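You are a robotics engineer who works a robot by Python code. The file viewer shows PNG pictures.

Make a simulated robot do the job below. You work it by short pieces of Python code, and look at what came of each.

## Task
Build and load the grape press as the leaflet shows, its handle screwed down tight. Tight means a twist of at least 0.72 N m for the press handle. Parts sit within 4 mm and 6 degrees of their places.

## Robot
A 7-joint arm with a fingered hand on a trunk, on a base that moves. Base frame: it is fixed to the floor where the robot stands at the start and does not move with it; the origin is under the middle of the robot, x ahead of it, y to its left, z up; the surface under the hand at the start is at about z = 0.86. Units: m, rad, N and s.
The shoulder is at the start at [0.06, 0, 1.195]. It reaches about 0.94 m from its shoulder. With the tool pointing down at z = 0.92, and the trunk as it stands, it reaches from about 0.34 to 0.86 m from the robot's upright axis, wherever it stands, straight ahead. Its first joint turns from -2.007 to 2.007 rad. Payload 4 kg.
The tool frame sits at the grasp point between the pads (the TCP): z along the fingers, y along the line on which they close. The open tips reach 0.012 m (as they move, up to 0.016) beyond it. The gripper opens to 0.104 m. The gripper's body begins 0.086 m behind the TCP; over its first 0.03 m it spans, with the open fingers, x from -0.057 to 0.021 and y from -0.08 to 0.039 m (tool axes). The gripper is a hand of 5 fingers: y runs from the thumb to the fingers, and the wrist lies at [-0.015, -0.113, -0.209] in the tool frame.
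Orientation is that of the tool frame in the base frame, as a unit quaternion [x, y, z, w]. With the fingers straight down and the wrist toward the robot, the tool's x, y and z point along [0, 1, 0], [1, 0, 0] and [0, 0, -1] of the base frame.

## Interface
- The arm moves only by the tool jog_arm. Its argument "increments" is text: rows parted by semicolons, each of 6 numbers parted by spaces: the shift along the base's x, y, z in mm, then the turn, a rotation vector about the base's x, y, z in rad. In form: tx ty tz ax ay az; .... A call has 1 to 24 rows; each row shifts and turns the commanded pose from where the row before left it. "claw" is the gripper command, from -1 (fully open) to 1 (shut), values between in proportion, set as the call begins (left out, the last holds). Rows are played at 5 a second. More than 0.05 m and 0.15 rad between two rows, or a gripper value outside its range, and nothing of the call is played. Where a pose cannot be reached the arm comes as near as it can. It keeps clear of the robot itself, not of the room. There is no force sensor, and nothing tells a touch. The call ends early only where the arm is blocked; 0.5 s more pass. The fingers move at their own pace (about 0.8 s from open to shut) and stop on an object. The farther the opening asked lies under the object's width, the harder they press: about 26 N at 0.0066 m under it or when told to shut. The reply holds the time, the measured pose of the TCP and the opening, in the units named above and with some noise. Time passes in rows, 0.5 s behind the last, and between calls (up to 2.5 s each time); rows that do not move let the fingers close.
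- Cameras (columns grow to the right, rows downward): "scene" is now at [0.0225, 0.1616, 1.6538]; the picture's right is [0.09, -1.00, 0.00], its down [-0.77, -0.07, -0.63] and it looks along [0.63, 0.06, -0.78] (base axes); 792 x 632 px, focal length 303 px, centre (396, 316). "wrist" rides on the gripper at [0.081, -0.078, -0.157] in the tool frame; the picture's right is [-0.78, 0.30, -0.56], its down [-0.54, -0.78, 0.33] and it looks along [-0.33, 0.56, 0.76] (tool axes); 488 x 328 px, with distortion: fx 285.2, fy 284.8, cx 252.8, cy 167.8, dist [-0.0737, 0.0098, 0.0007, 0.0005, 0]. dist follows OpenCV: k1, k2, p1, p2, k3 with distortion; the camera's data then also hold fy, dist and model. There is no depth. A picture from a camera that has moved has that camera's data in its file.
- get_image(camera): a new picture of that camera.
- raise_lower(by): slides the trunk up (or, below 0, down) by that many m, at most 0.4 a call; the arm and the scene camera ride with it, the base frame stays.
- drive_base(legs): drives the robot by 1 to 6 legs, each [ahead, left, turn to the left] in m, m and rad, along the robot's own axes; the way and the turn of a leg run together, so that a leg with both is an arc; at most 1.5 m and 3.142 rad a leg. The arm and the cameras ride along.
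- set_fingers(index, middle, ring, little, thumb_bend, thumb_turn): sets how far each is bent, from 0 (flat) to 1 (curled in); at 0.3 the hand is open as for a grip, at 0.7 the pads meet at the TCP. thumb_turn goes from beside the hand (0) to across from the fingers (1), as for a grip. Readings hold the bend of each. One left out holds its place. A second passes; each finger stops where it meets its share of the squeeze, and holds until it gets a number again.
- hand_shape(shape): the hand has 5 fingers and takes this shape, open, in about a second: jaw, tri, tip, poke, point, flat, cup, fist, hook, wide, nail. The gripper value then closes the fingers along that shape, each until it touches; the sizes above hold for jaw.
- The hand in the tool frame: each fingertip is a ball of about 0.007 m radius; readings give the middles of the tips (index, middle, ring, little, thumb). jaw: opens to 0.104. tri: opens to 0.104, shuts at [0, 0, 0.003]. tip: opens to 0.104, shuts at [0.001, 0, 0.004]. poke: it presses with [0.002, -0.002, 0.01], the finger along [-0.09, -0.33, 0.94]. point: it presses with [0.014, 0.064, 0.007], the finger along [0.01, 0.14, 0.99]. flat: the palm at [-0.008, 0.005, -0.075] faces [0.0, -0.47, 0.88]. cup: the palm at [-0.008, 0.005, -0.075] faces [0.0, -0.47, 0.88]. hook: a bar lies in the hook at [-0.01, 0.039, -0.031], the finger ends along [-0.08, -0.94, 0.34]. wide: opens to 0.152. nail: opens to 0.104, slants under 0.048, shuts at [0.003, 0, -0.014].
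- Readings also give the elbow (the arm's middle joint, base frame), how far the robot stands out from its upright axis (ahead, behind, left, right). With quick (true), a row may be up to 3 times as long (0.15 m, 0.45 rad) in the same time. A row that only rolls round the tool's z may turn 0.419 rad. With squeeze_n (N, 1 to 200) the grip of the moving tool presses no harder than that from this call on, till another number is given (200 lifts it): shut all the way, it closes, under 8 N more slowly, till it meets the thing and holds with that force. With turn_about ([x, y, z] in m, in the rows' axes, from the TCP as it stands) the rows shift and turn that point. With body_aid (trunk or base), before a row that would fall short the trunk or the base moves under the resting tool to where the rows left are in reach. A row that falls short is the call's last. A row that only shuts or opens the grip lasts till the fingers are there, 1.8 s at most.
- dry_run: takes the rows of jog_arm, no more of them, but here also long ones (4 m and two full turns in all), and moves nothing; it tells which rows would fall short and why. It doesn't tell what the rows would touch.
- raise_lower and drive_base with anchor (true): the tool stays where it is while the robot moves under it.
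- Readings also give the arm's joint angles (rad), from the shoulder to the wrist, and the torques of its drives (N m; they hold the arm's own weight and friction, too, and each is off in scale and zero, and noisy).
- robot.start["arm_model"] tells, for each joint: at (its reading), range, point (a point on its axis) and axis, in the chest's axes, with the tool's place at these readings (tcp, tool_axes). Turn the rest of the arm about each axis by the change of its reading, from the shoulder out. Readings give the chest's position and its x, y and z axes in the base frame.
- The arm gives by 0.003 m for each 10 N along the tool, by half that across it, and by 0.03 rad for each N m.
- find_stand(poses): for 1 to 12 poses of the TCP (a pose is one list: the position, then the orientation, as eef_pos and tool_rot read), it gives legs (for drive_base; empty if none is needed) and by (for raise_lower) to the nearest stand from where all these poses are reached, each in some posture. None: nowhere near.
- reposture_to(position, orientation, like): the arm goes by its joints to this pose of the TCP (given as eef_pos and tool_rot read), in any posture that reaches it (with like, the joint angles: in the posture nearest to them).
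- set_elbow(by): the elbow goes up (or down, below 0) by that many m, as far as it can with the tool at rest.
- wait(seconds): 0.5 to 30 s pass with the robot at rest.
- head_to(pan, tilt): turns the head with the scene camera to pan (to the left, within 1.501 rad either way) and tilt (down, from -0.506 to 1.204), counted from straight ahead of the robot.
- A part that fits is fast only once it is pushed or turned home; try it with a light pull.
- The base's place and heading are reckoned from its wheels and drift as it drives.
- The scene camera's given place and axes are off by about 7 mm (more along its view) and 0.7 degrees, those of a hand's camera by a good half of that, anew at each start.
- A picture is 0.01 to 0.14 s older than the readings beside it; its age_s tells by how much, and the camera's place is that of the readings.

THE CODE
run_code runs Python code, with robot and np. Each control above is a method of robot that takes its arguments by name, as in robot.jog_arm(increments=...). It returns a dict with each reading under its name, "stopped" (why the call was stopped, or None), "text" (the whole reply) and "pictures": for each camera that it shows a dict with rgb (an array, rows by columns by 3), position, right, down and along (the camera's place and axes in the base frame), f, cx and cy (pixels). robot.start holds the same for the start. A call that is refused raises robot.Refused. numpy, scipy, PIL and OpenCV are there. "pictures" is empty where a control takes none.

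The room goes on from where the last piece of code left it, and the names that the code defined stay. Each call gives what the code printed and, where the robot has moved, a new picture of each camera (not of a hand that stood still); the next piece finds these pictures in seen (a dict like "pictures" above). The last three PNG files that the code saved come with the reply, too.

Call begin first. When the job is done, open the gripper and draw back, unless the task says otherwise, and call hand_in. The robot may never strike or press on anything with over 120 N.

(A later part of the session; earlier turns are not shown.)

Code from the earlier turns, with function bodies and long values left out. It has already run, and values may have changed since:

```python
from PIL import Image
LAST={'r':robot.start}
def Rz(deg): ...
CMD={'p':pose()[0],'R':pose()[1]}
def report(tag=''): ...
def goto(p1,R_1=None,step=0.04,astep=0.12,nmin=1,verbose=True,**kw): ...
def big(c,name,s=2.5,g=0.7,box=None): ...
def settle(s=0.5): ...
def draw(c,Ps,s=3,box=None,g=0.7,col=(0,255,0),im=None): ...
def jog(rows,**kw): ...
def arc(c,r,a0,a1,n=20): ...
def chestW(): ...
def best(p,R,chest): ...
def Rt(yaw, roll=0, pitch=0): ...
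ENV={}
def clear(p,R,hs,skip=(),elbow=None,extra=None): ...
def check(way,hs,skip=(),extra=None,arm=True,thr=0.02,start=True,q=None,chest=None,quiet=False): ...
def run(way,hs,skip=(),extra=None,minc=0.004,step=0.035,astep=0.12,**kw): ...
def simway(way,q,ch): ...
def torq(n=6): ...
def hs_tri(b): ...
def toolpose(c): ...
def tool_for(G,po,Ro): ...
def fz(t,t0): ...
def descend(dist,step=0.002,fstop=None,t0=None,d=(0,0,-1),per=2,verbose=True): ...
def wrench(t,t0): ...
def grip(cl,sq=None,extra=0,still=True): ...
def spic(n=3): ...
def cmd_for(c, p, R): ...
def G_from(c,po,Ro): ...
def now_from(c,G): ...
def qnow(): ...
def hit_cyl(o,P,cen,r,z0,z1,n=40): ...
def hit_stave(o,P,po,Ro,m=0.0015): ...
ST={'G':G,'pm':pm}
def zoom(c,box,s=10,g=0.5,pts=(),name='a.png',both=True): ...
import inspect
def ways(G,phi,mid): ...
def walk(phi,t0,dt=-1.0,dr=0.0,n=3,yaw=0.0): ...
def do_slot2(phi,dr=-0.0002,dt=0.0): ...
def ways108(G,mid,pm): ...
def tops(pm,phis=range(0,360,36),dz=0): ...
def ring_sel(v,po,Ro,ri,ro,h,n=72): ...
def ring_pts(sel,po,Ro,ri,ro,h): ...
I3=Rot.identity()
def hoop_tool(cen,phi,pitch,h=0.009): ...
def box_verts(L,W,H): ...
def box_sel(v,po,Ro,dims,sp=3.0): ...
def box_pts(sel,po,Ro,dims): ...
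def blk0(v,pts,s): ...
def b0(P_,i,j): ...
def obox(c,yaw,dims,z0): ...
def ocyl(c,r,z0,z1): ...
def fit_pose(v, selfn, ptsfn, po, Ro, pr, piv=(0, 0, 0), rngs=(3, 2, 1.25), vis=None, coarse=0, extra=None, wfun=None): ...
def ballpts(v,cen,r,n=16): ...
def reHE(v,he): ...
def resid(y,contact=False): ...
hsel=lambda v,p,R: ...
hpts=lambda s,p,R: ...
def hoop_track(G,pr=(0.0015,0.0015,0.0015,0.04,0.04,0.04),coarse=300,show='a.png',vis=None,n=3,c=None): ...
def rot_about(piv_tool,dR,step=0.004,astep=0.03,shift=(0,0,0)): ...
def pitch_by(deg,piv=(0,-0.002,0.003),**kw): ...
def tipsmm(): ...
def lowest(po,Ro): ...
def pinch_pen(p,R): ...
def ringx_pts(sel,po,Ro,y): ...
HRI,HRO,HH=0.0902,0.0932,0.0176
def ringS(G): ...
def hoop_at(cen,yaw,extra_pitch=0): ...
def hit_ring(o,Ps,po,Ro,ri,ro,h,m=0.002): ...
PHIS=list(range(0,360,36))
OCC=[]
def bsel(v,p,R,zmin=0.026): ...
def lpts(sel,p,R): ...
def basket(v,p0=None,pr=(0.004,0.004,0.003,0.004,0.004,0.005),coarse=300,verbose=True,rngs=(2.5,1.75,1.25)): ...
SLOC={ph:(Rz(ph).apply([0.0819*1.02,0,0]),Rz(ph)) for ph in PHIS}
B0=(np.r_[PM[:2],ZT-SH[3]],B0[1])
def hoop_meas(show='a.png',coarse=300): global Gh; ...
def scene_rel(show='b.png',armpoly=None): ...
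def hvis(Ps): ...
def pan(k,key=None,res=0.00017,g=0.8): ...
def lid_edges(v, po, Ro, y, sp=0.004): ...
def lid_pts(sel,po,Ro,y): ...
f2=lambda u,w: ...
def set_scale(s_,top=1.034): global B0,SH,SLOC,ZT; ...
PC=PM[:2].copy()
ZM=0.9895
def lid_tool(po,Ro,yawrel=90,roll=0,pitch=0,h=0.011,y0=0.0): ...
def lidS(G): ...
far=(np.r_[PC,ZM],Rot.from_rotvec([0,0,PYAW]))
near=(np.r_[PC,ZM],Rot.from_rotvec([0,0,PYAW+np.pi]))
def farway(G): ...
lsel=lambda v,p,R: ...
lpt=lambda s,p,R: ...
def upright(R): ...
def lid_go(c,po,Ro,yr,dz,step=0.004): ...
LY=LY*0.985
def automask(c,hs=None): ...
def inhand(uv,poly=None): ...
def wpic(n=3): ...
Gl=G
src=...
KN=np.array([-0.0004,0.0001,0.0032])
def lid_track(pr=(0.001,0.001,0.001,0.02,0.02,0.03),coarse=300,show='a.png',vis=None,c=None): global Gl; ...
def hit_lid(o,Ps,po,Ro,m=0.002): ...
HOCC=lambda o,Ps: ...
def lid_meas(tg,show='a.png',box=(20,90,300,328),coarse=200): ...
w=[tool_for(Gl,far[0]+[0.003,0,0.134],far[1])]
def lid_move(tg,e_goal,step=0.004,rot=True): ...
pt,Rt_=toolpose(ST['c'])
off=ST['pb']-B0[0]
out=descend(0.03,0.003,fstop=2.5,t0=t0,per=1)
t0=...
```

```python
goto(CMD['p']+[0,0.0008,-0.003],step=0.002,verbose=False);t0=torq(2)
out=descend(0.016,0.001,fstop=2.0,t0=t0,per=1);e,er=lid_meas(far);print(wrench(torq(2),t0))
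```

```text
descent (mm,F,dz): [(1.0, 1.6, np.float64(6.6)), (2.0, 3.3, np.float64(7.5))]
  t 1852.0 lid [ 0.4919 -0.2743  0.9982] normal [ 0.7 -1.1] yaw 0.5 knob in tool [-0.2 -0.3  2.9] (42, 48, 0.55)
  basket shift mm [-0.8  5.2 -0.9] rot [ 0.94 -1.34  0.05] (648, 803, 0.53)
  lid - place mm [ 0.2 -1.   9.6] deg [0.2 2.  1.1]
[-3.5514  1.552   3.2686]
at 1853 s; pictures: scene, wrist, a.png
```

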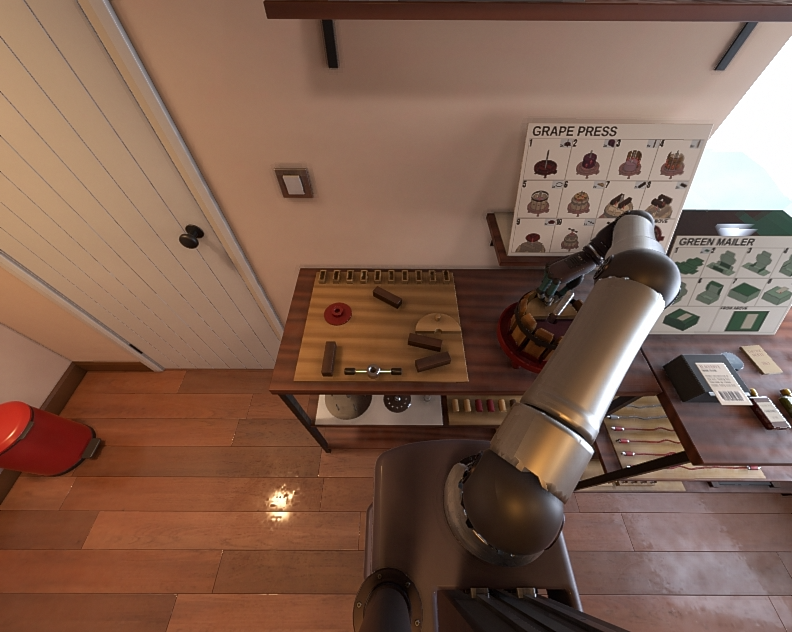

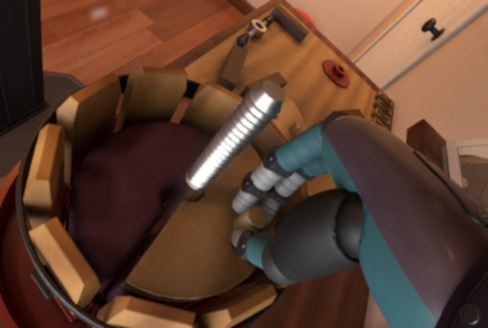

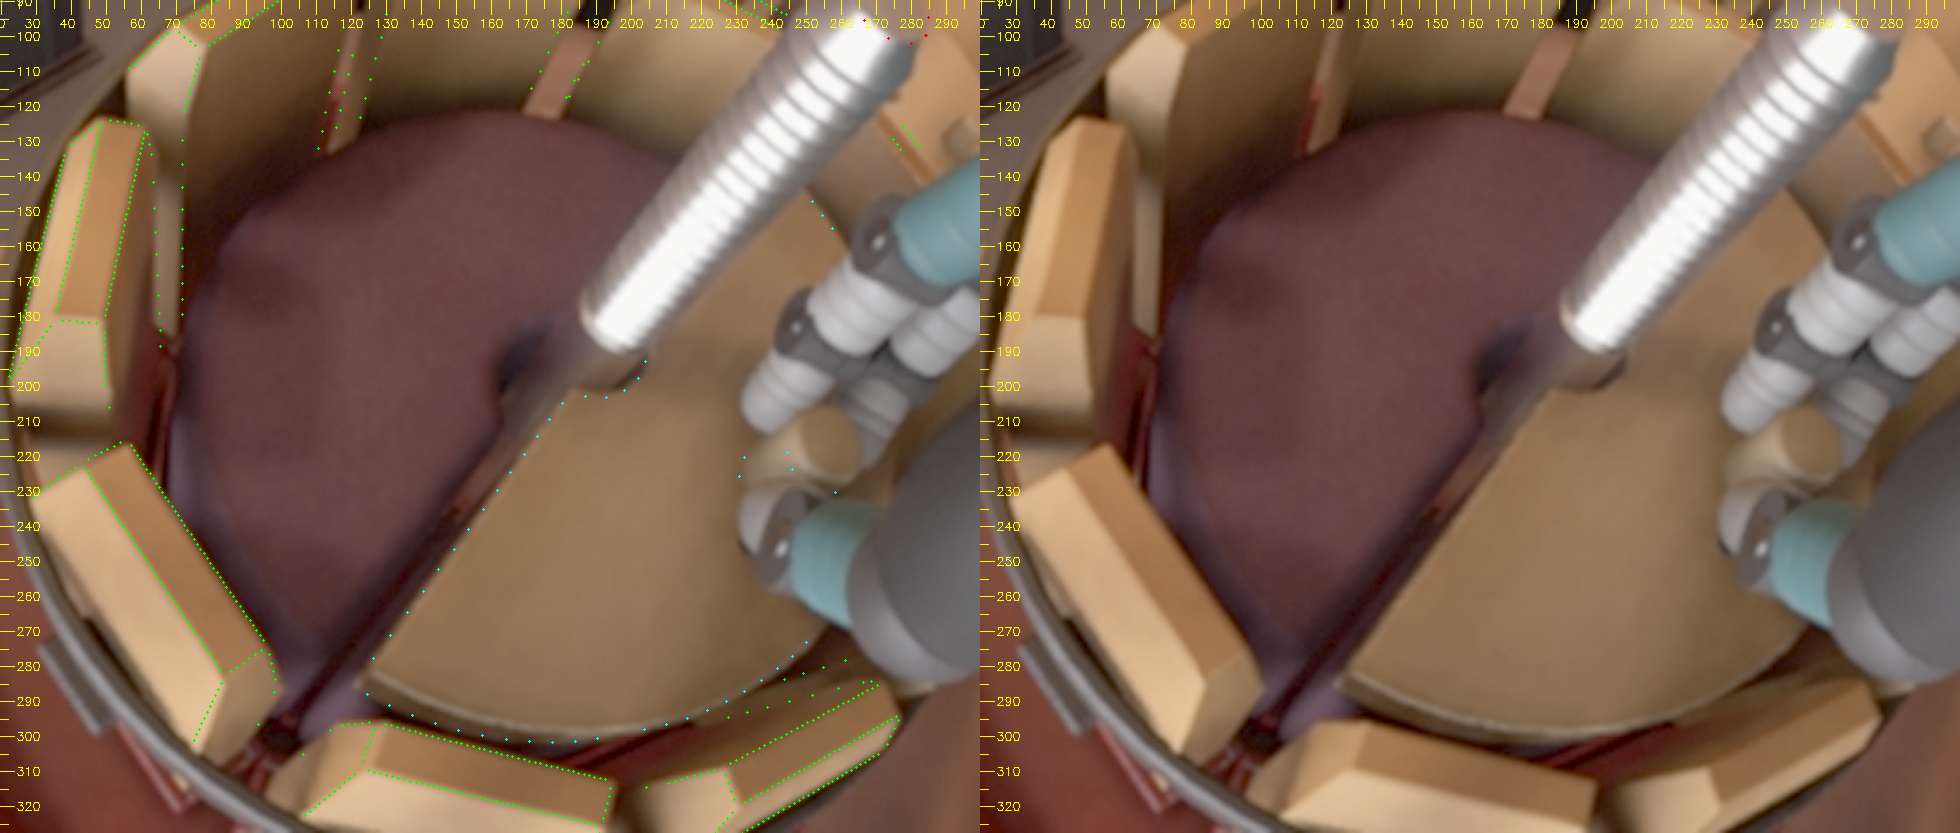

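```python
tc=torq(2);jog([np.r_[0,0,2,0,0,0]]*6);settle();t0=torq(3);print('force before',wrench(tc,t0),fz(tc,t0));report()
e,er=lid_meas(far,show=None)
out=descend(0.012,0.001,fstop=1.8,t0=t0,per=1);e,er=lid_meas(far);print(wrench(torq(3),t0))
s1=spic(4);big(s1,'b.png',9,0.55,(495,235,605,365));
```

```text
force before [-2.9057 -0.4196 10.9468] 10.704512086543948
 cmd [ 0.5348 -0.2746  1.0288] err mm [1.5 0.2 0.9] deg [-0.2  0.2  0.2] w 0.0087 q [ 0.67  1.24  0.09  0.65  0.36  1.84 -2.35]
  t 1857.6 lid [ 0.4921 -0.2737  1.0047] normal [ 0.4 -0.5] yaw 1.2 knob in tool [-0.4 -0.   2.9] (37, 49, 0.47)
  basket shift mm [-0.3  5.2  0.1] rot [ 0.93 -1.19  0.12] (626, 783, 0.51)
  lid - place mm [-0.  -0.4 15.1] deg [-0.5  1.6  1.8]
descent (mm,F,dz): [(1.0, -0.3, np.float64(1.9)), (2.0, 0.2, np.float64(0.7)), (3.0, -0.0, np.float64(1.2)), (4.0, 0.4, np.float64(0.8)), (5.0, 0.3, np.float64(1.7)), (6.0, 0.6, np.float64(1.4)), (7.0, 1.5, np.float64(2.3)), (8.0, 3.4, np.float64(3.2))]
  t 1861.5 lid [ 0.4915 -0.2761  0.9988] normal [ 0.4 -0.8] yaw 1.6 knob in tool [-0.6 -0.2  2.9] (35, 36, 0.52)
  basket shift mm [-0.5  3.3 -0.6] rot [ 1.05 -1.29  0.14] (635, 815, 0.54)
  lid - place mm [-0.5 -0.9  9.9] deg [-0.3  1.6  2.1]
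[ 2.1313 -0.1677  3.4989]
at 1863 s; pictures: scene, wrist, a.png, b.png
```

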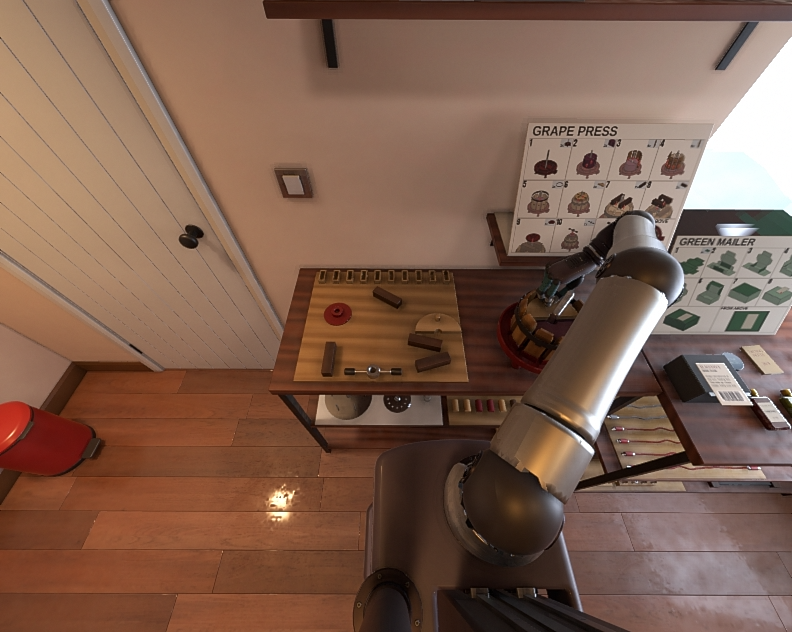

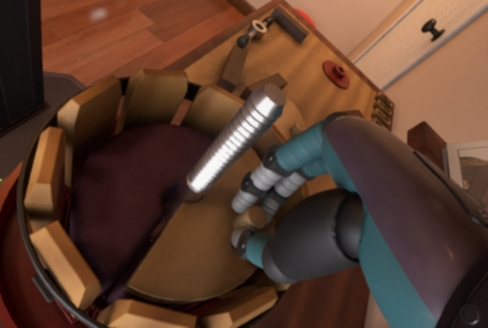

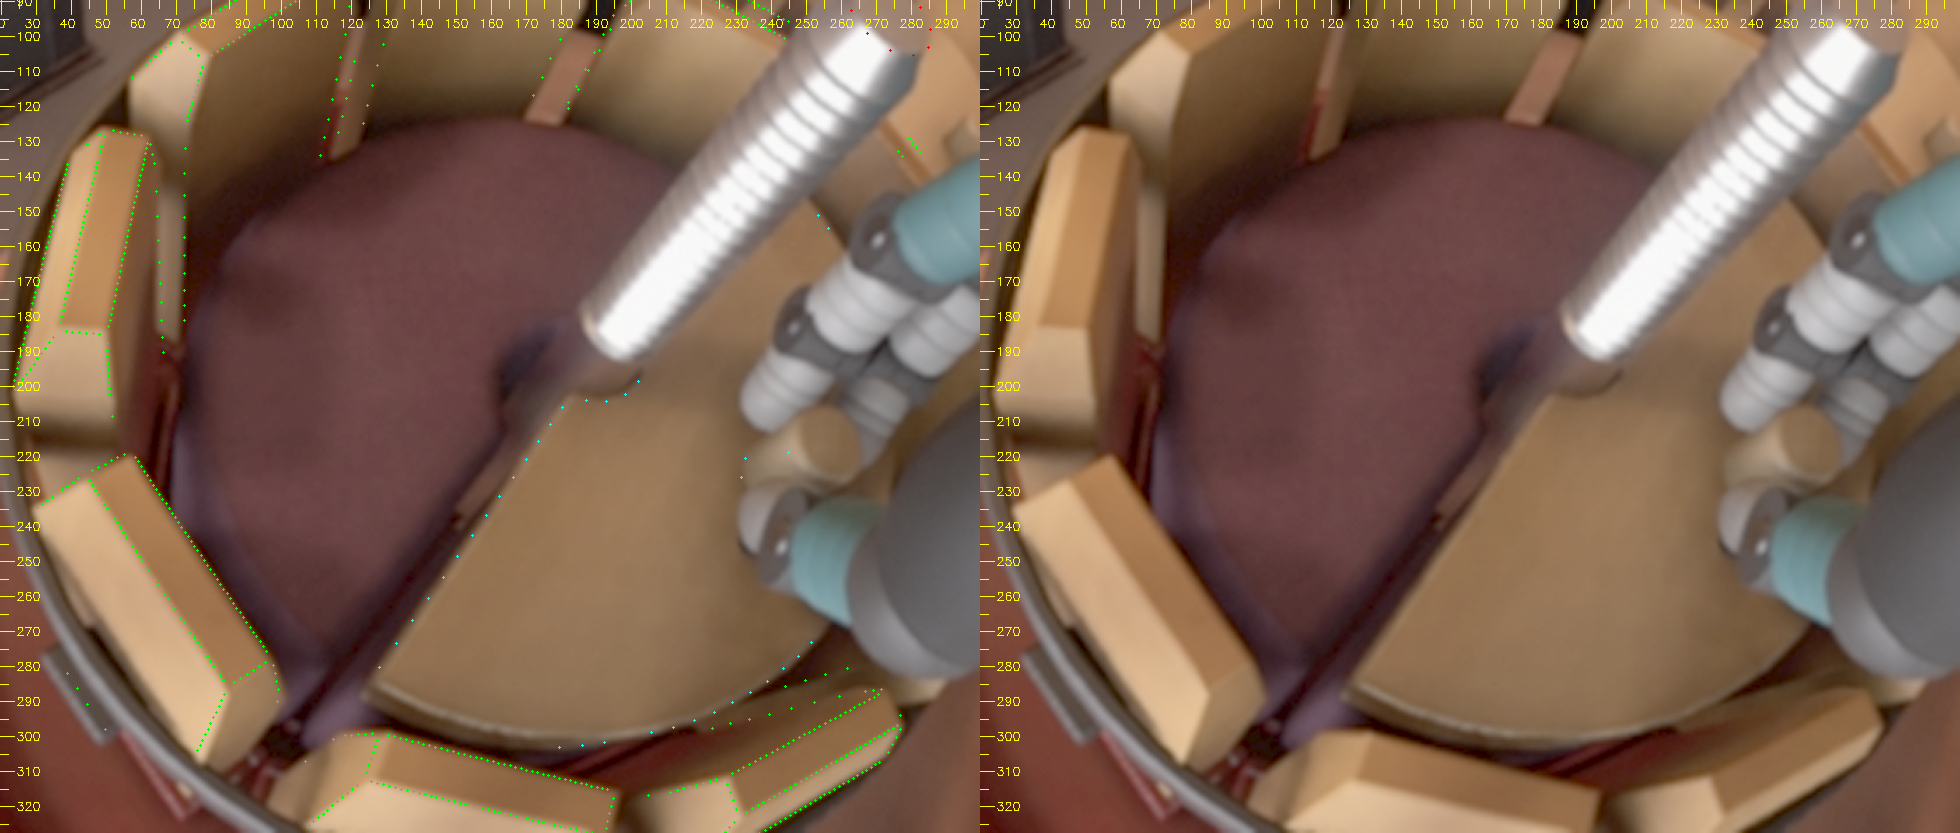

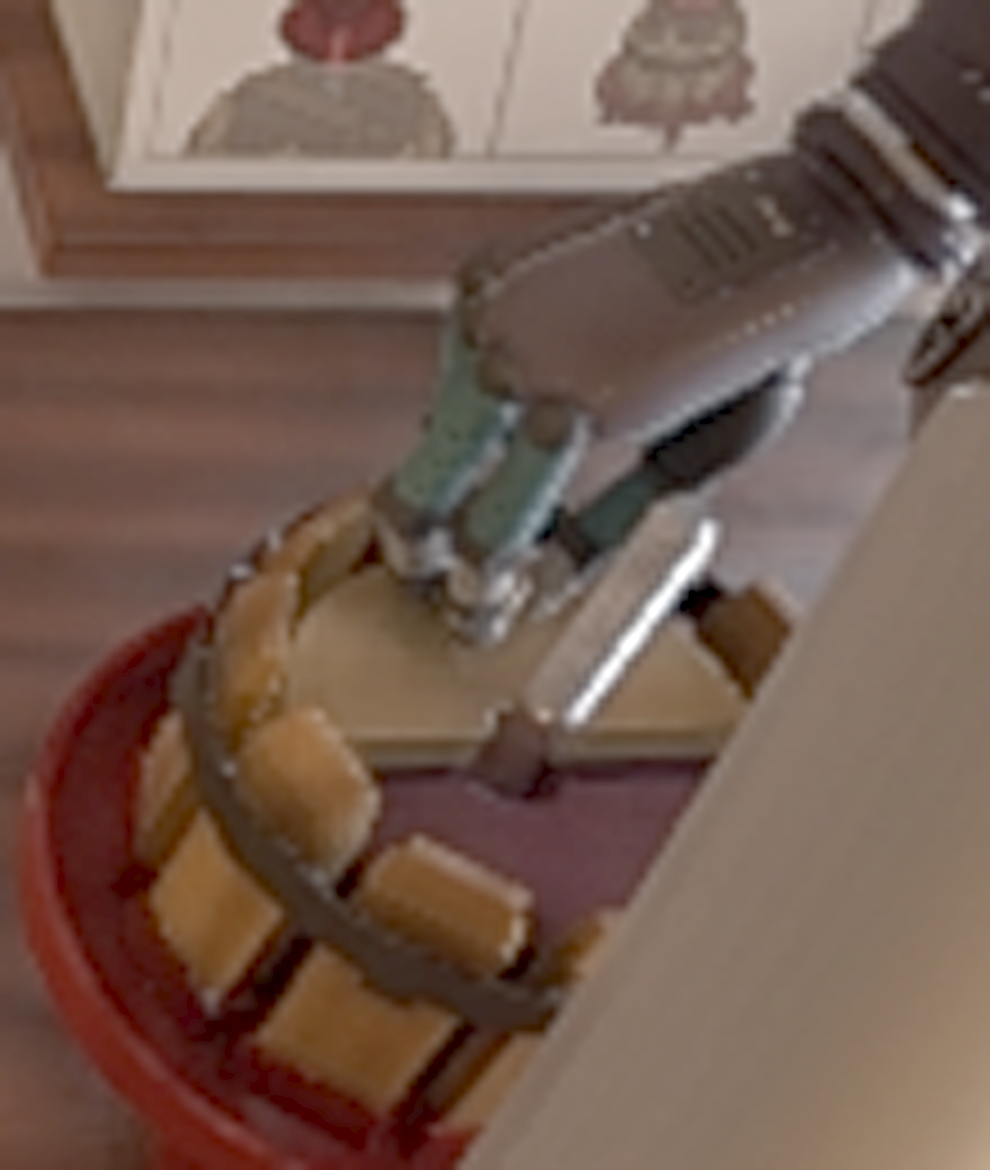

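```python
ZM=0.9985;far=(np.r_[PC,ZM],far[1]);near=(np.r_[PC,ZM],near[1]);ENV['mash']=ocyl(PC,0.070,0.9,ZM)
jog([np.r_[0,0,1.5,0,0,0]]*3);pt,Rt_=toolpose(ST['c']);piv=Rt_.inv().apply(ST['po']-pt)
rot_about(piv,Rz(-1.8),astep=0.012,shift=[0.0007,0.0006,0]);settle();t0=torq(2)
out=descend(0.008,0.001,fstop=1.3,t0=t0,per=1);e,er=lid_meas(far,show=None)
grip(0.62);c=wpic(4);ST['c']=c
def lid_free(c,tg,show='a.png',box=(20,90,300,328)):
    pb,Rb,Ps=basket(c,ST['pb'],pr=(0.003,0.003,0.002,0.003,0.003,0.004));ST['pb']=pb;ST['Rb']=Rb
    def vis(Ps):
        o=c['position'];ok=~hit_cyl(o,Ps,pb[:2],0.0095,1.0,1.113)
        for ph in PHIS: ok&=~hit_stave(o,Ps,pb+B0[1].apply(SLOC[ph][0]),B0[1]*SLOC[ph][1])
        return ok
    p0=pb+[0,0,ZM-B0[0][2]];po,Ro,inf,Pl=fit_pose(c,lsel,lpt,p0,tg[1],(0.002,0.002,0.001,0.01,0.01,0.03),piv=(0.03,0,0.012),coarse=300,vis=vis)
    print('  lid - place',np.round((po-p0)*1000,1),np.round(np.degrees((Ro*tg[1].inv()).as_rotvec()),1),inf)
    if show: zoom(c,box,3.5,0.55,[(Ps,(0,255,0)),(Pl,(0,255,255))],name=show)
    return po,Ro
goto(CMD['p']+[0,0,0.035],step=0.004,verbose=False);settle();c=wpic(4);lid_free(c,far);report()
```

```text
descent (mm,F,dz): [(1.0, -0.3, np.float64(1.1)), (2.0, 0.4, np.float64(2.1)), (3.0, 0.6, np.float64(1.9)), (4.0, 1.6, np.float64(2.7))]
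  t 1868.0 lid [ 0.4921 -0.2741  0.9986] normal [ 1. -1.] yaw 0.3 knob in tool [-0.2 -0.2  3. ] (39, 46, 0.47)
  basket shift mm [-0.1  5.2 -1.1] rot [ 1.08 -1.11  0.17] (627, 804, 0.52)
  lid - place mm [-0.3 -0.8  1.2] deg [-0.   2.1  0.8]
grip w 0.0192 [0.64, 0.63, 1.0, 1.0, 0.62, 1.0] [[8.5, 14.8, 4.2], [-9.3, 15.9, 3.9], [-24.8, -5.3, -66.8], [-37.5, -6.0, -71.7], [1.3, -17.4, 3.3]]
  basket shift mm [-0.7  4.1 -0.9] rot [ 1.03 -0.99  0.04] (564, 696, 0.52)
  lid - place [0.3 0.4 1.2] [-0.5 -0.8  0.4] (59, 65, 0.57)
 cmd [ 0.5355 -0.2754  1.0563] err mm [ 2.2 -0.7  1.2] deg [-0.1  0.2  0.2] w 0.0206 q [ 0.68  1.2   0.1   0.65  0.38  1.87 -2.3 ]
at 1875 s; pictures: scene, wrist, a.png
```

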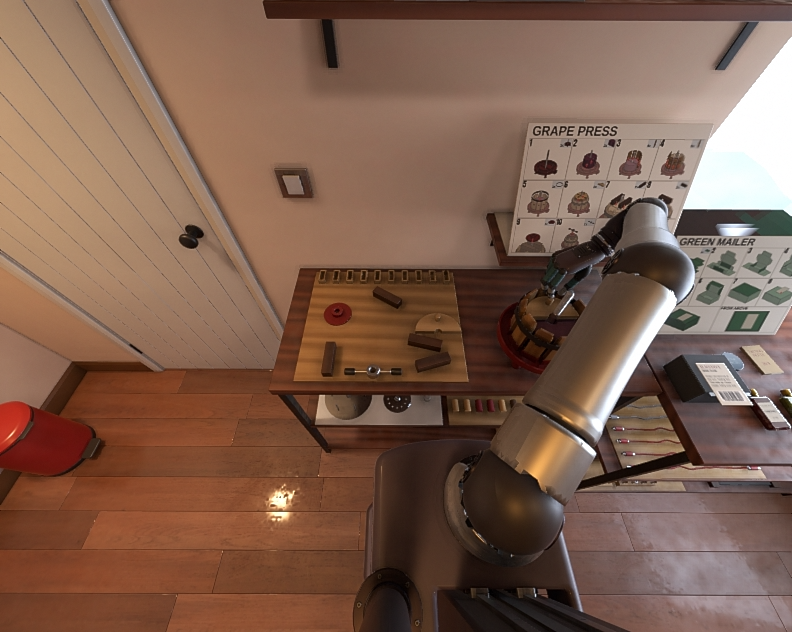

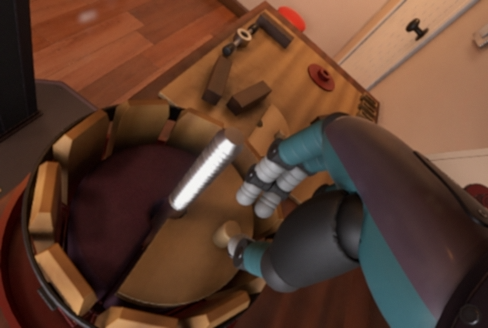

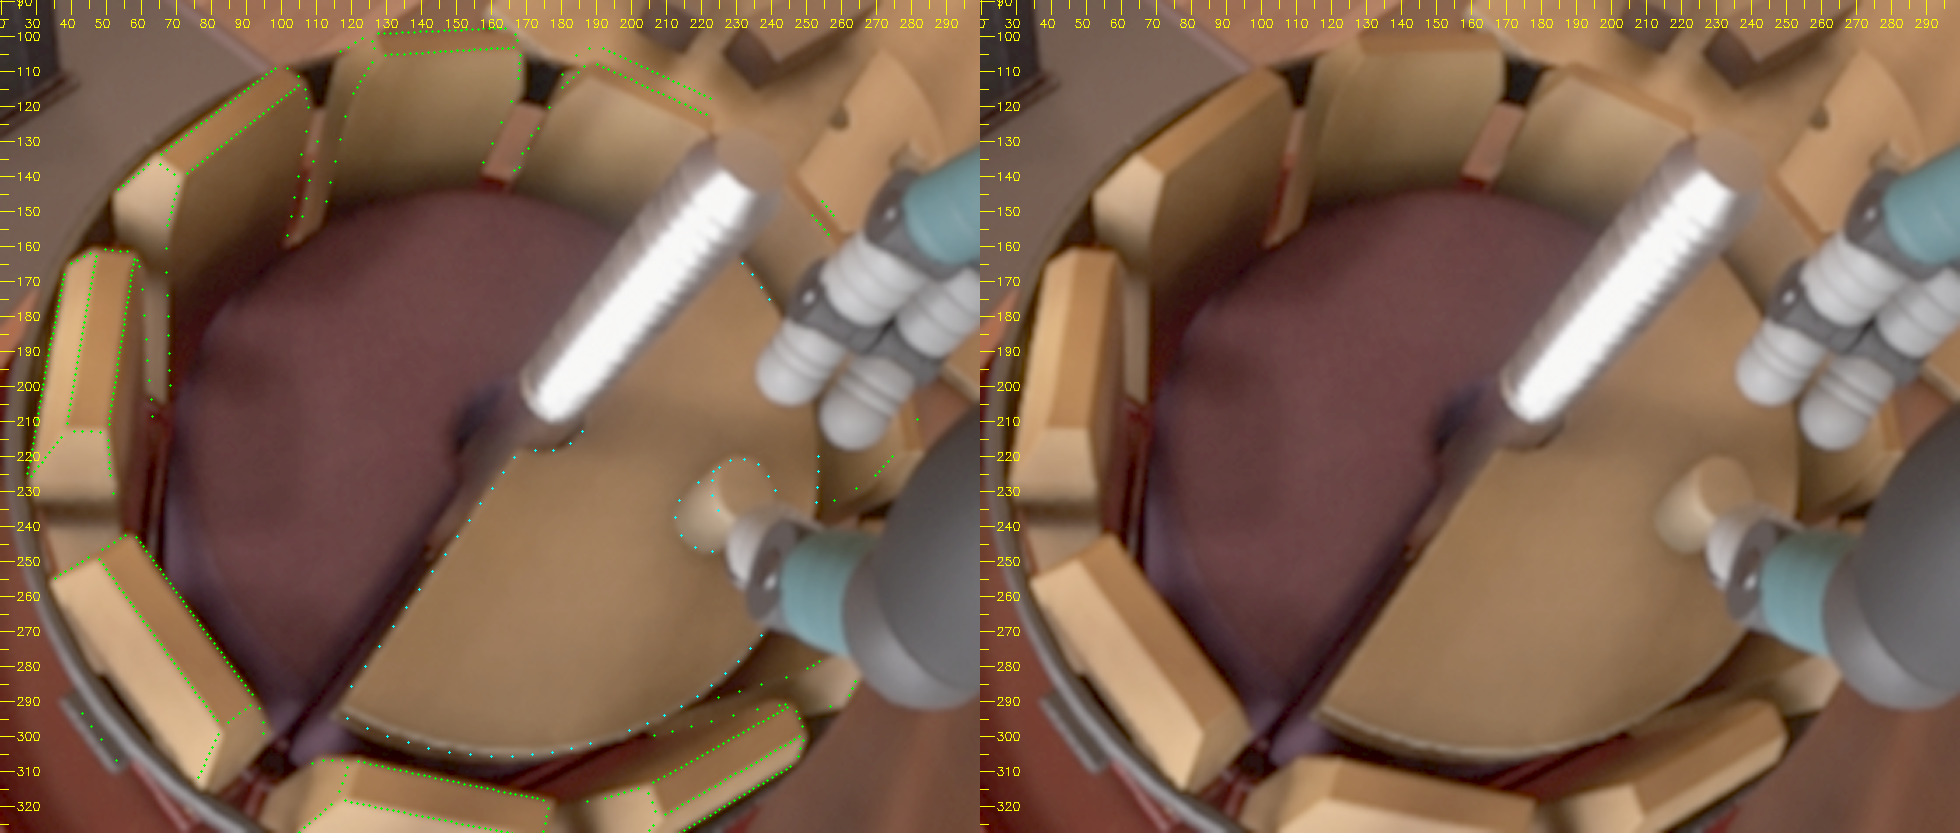

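```python
ENV['lidF']=(lambda f:(lambda Q:np.maximum(f(Q),PC[0]+0.002-Q[:,0])))(ocyl(PC,0.0695,ZM,ZM+0.012));ENV['knobF']=ocyl(PC+[0.0445,-0.0005],0.0076,ZM,ZM+0.031)
L1=(np.array([0.527,0.010,0.874]),Rz(-0.6));ch=chestW()
for yr,ro,pi in ((95,0,0),(85,0,0),(85,-5,0),(85,-4,6),(90,-5,8),(80,-3,4)):
    p,R=lid_tool(*L1,yr,ro,pi);d=min([clear(p+[0,0,z],R,hs_tri(0.6),skip=('lid1','knob1','table'))['ledge'] for z in (0,0.02,0.05)])
    p2,R2=lid_tool(*near,yr,ro,0);d2=clear(p2,R2,hs_tri(0.62));print(yr,ro,pi,round(d[0]*1000),d[1],{k:(round(v[0]*1000),str(v[1])) for k,v in d2.items() if v[0]<0.014 and k!='mash'},best(p2,R2,ch))
```

```text
95 0 0 -13 wrist {'st216': (8, 'middle')} ('ok margin 0.72', array([-0.23,  0.78, -0.85,  1.93, -0.08,  0.33,  1.2 ]))
85 0 0 -4 wrist {'st216': (5, 'middle')} ('ok margin 0.78', array([-0.26,  0.83, -0.88,  1.87, -0.03,  0.47,  1.33]))
85 -5 0 11 wrist {'rod': (8, 'palm'), 'st216': (6, 'middle')} ('ok margin 0.85', array([-0.48,  1.26, -1.35,  1.81,  0.86,  0.77,  0.63]))
85 -4 6 25 wrist {'rod': (10, 'palm'), 'st216': (6, 'middle')} ('ok margin 0.83', array([-0.48,  1.26, -1.35,  1.82,  0.87,  0.75,  0.62]))
90 -5 8 29 wrist {'rod': (8, 'palm'), 'st216': (8, 'middle')} ('ok margin 0.81', array([-0.48,  1.23, -1.34,  1.84,  0.9 ,  0.7 ,  0.51]))
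80 -3 4 22 wrist {'rod': (11, 'palm'), 'st180': (13, 'middle'), 'st216': (4, 'middle')} ('ok margin 0.86', array([-0.48,  1.28, -1.36,  1.8 ,  0.85,  0.8 ,  0.73]))
at 1875 s; pictures: none, as the robot has not moved
```

```python
pg,Rg=lid_tool(*L1,90,-4,8)
way=[(np.array([0.533,-0.275,1.085]),CMD['R']),(np.array([0.50,-0.16,1.09]),Rt(92,0,0)),(np.array([0.50,-0.04,1.05]),Rg),(pg+[-0.02,0.0,0.09],Rg),(pg+[0,0,0.05],Rg)]
print(*simway([(CMD['p'],CMD['R'])]+way,qnow(),chestW())[0],sep='\n');check(way+[(pg,Rg)],hs_tri(0.58),skip=('knob1','lid1'),thr=0.04)
run(way[:2],hs_tri(0.62),step=0.010,astep=0.05);run(way[2:],hs_tri(0.58),step=0.014,astep=0.06,claw=0.45);settle();settle()
c=wpic(4);po,Ro,inf,Ps=fit_pose(c,lsel,lpt,*L1,(0.004,0.004,0.003,0.005,0.005,0.02),piv=(0.03,0,0.01),coarse=400);print(po,np.degrees(Ro.as_rotvec()),inf)
zoom(c,(110,100,330,328),4,0.7,[(Ps,(0,255,0))])
```

```text
[0] amp 0.9 mg 0.11 q6min 1.87 e 0.000 q [ 0.69  1.15  0.1   0.67  0.38  1.9  -2.29]
[1] amp 2.4 mg 0.17 q6min 1.40 e 0.000 q [ 0.62  0.74  0.13  1.39  0.46  1.4  -2.29]
[2] amp 1.2 mg 0.65 q6min 0.95 e 0.000 q [ 0.41  0.61  0.17  1.72  0.51  0.95 -2.17]
[3] amp 1.2 mg 0.84 q6min 0.84 e 0.000 q [ 0.28  0.81  0.19  1.58  0.51  0.84 -2.09]
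[4] amp 1.5 mg 0.89 q6min 0.81 e 0.000 q [ 0.27  0.93  0.18  1.49  0.51  0.81 -2.11]
clearance: {'table': (14, 'index', 5), 'rod': (16, 'thumb', 1), 'knobF': (17, 'thumb', 0), 'ledge': (22, 'little', 0), 'st36': (22, 'middle', 0), 'st324': (27, 'thumb', 0), 'st0': (28, 'thumb', 0), 'leaflet': (31, 'wrist', 5), 'lidF': (34, 'thumb', 0), 'st72': (37, 'middle', 0)} ik err 0.0000 margin 0.13 minq6 0.69 q [ 0.59  1.18  0.69  1.46 -0.2   0.69 -1.68]
clearance: {'knobF': (16, 'thumb', 0), 'rod': (16, 'thumb', 1)} ik err 0.0000 margin 0.13 minq6 1.34 q [ 0.9   0.81  0.57  1.39  0.18  1.34 -2.09]
 cmd [ 0.5  -0.16  1.09] err mm [1.7 0.1 1.5] deg [0.3 0.2 0.1] w 0.0206 q [ 0.62  0.74  0.12  1.38  0.46  1.41 -2.29]
clearance: {} ik err 0.0000 margin 0.61 minq6 0.75 q [ 0.49  1.    0.52  1.49  0.11  0.75 -1.85]
 cmd [0.5713 0.01   0.9503] err mm [0.3 0.6 1.5] deg [0.  0.5 0.3] w 0.0291 q [ 0.27  0.94  0.19  1.48  0.5   0.82 -2.1 ]
[0.5269 0.0121 0.8751] [-0.1077 -0.0698 -0.797 ] (99, 103, 0.21)
at 1884 s; pictures: scene, wrist, a.png
```

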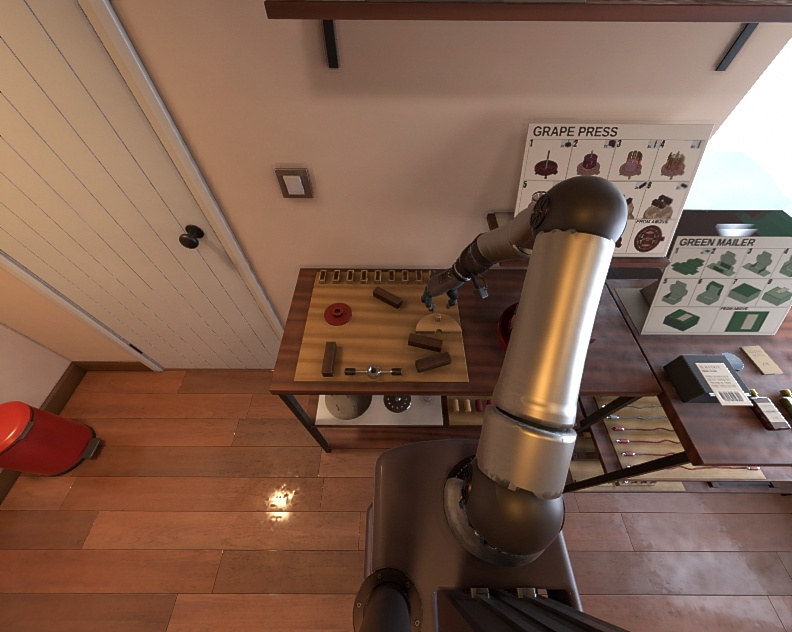

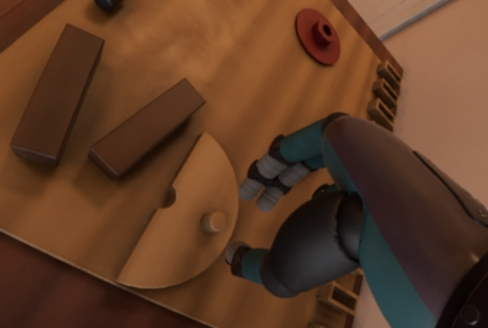

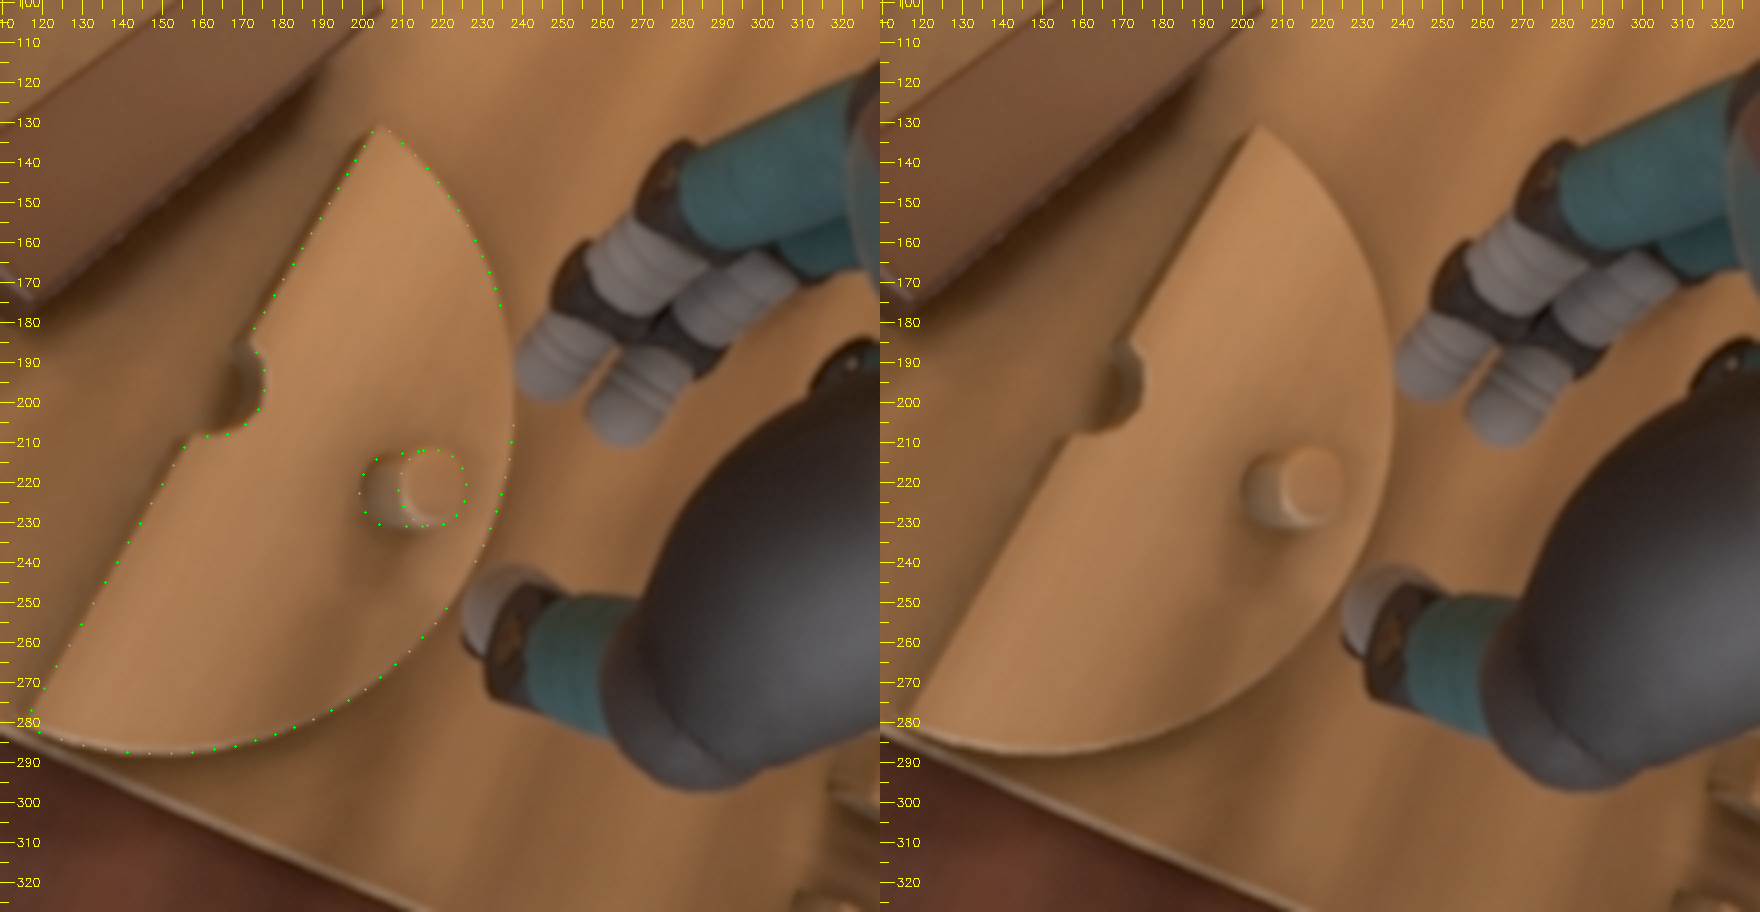

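```python
import inspect
print(LY, ENV.keys())
pg,Rg=lid_tool(po,upright(Ro),90,-4,8,y0=0.0015)
pc,_=cmd_for(c,pg,Rg);print(pg,pc,CMD['p'])
check([(pc,Rg)],hs_tri(0.52),skip=('knob1',))
goto(pc+[0,0,0.02],Rg,step=0.01,astep=0.03);settle()
c=wpic(4)
po,Ro,inf,Pl=fit_pose(c,lsel,lpt,po,Ro,(0.003,0.003,0.001,0.005,0.005,0.03),piv=(0.03,0,0.012),coarse=300)
print(po,np.degrees(Ro.as_rotvec()),inf)
Image.fromarray(draw(c,Pl,3,None,g=0.65)).save('a.png')
```

```text
[0.0693 0.002  0.0108 0.0118 0.0445 0.0075 0.0186] dict_keys(['table', 'wall', 'ledge', 'leaflet', 'shelf', 'mailer', 'rod', 'pan', 'mash', 'b0', 'b1', 'b2', 'b3', 'lid1', 'knob1', 'plate', 'boss', 'handle', 'rack', 'hoop', 'st0', 'st36', 'st72', 'st108', 'st144', 'st180', 'st216', 'st252', 'st288', 'st324', 'lidF', 'knobF'])
[0.5711 0.0105 0.9016] [0.5701 0.0099 0.8999] [0.5713 0.01   0.9503]
clearance: {'lid1': (-1, 'index', 0), 'table': (12, 'index', 0)} ik err 0.0000 margin 0.91 minq6 0.71 q [ 0.35  1.06  0.29  1.45  0.39  0.71 -2.08]
 cmd [0.5701 0.0099 0.9199] err mm [-0.2  0.3  0.6] deg [-0.   0.2  0.1] w 0.0291 q [ 0.27  1.    0.18  1.48  0.53  0.77 -2.15]
[0.5262 0.012  0.8739] [-0.2339 -0.1009 -0.8454] (88, 93, 0.24)
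at 1886 s; pictures: scene, wrist, a.png
```

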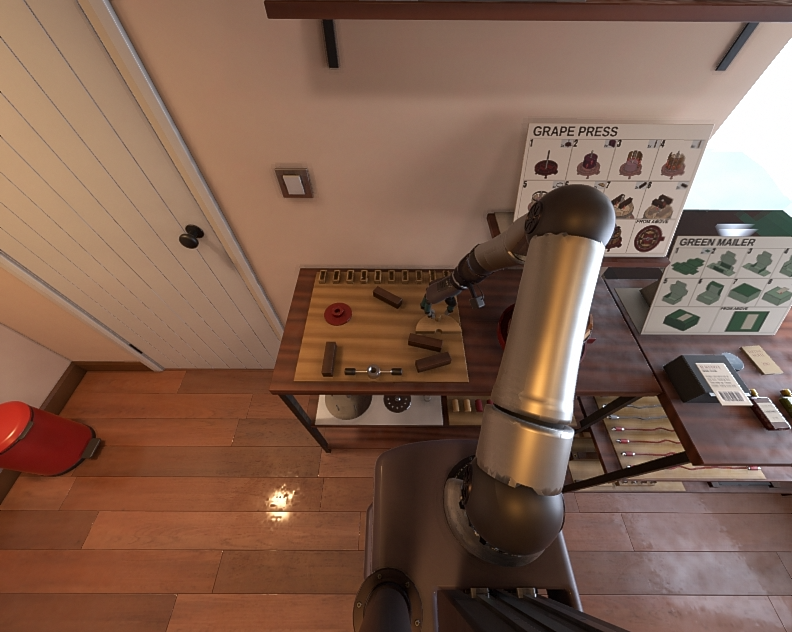

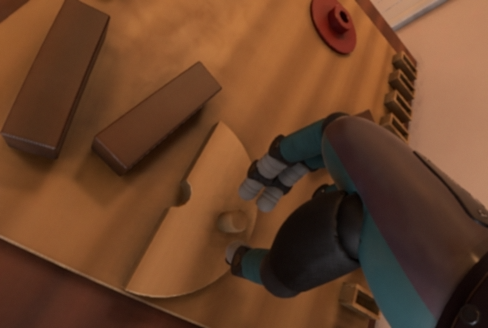

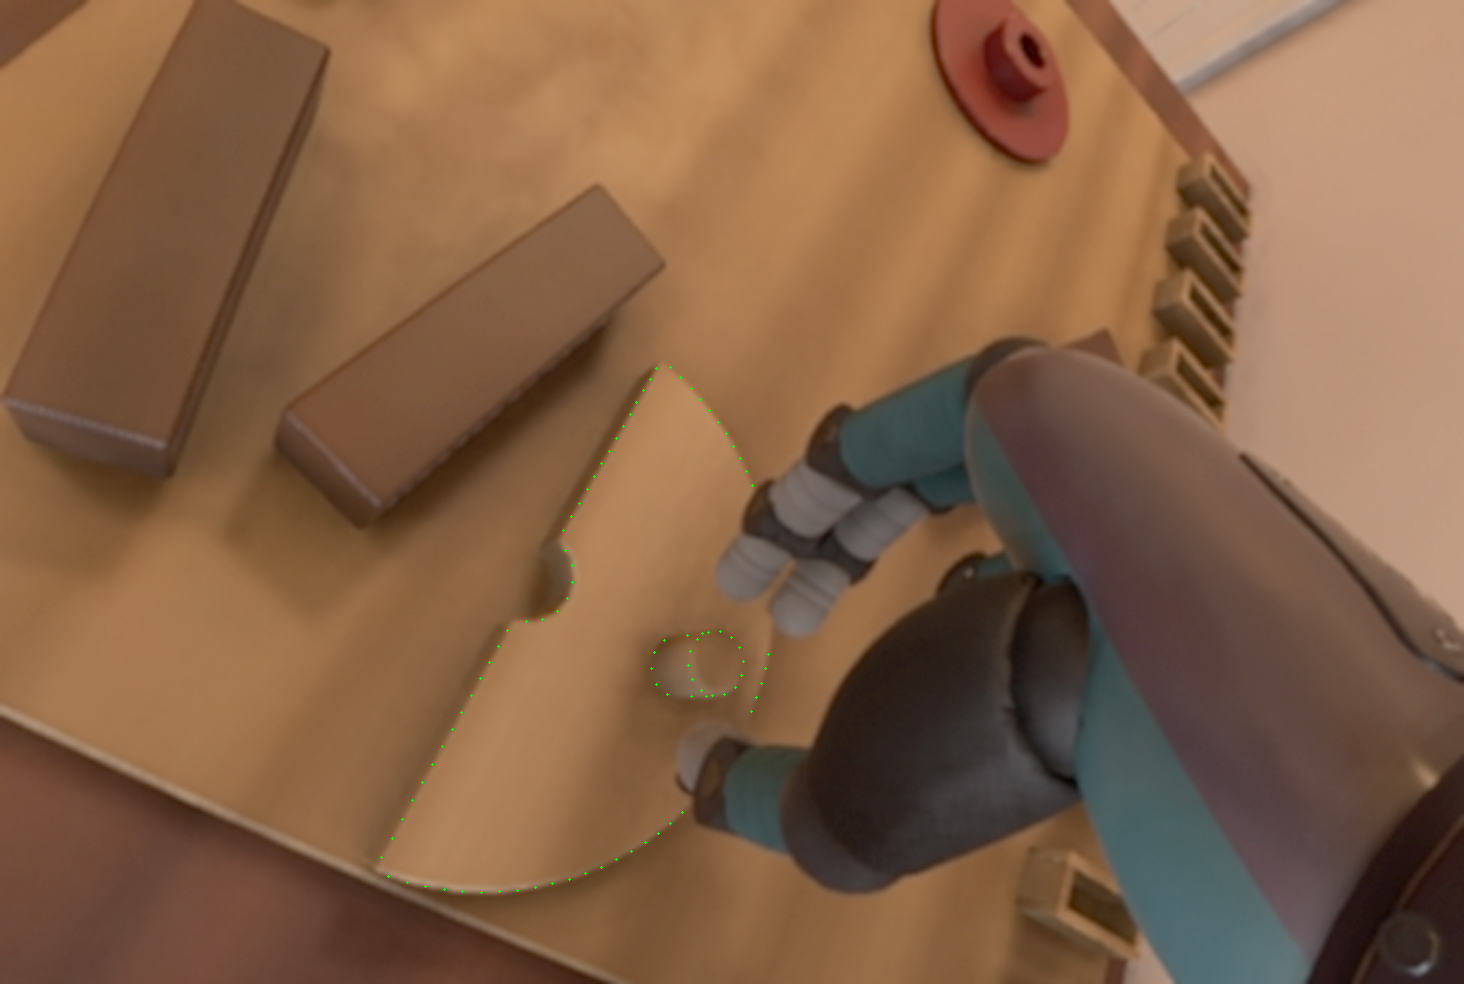

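```python
pg,Rg=lid_tool(po,upright(Ro),90,-4,8,y0=0.0015)
pc,_=cmd_for(c,pg,Rg);print(pc)
goto(pc+[0,0,0.006],Rg,step=0.004,astep=0.03,verbose=False);settle()
t0=torq(3)
descend(0.006,0.002,2.5,t0);settle()
c=wpic(4)
po,Ro,inf,Pl=fit_pose(c,lsel,lpt,po,Ro,(0.002,0.002,0.001,0.005,0.005,0.02),piv=(0.03,0,0.012),coarse=200)
G=G_from(c,po,Ro)
print(po,np.degrees(Ro.as_rotvec()),inf,'knob base in tool',(G[0]+G[1].apply([LY[4],0,LY[3]]))*1000,'knob mid',(G[0]+G[1].apply([LY[4],0,LY[3]+0.011]))*1000)
print(np.round(np.array(LAST['r']['fingertips'])*1000,1))
Image.fromarray(draw(c,Pl,3,None,g=0.65)).save('a.png')
```

```text
[0.5696 0.0095 0.9   ]
descent (mm,F,dz): [(2.0, 0.3, np.float64(1.4)), (4.0, 0.1, np.float64(1.0)), (6.0, 0.4, np.float64(0.3))]
[0.5265 0.0107 0.8746] [-0.3849  0.251  -0.777 ] (107, 116, 0.33) knob base in tool [ 1.5811  3.0214 14.5142] knob mid [0.7954 1.5596 3.6401]
[[  8.8  21.5   4.2]
 [ -8.1  21.2   4.4]
 [-24.1  -7.  -55. ]
 [-36.9  -8.2 -62.1]
 [  0.2 -21.7   2.2]]
at 1892 s; pictures: scene, wrist, a.png
```

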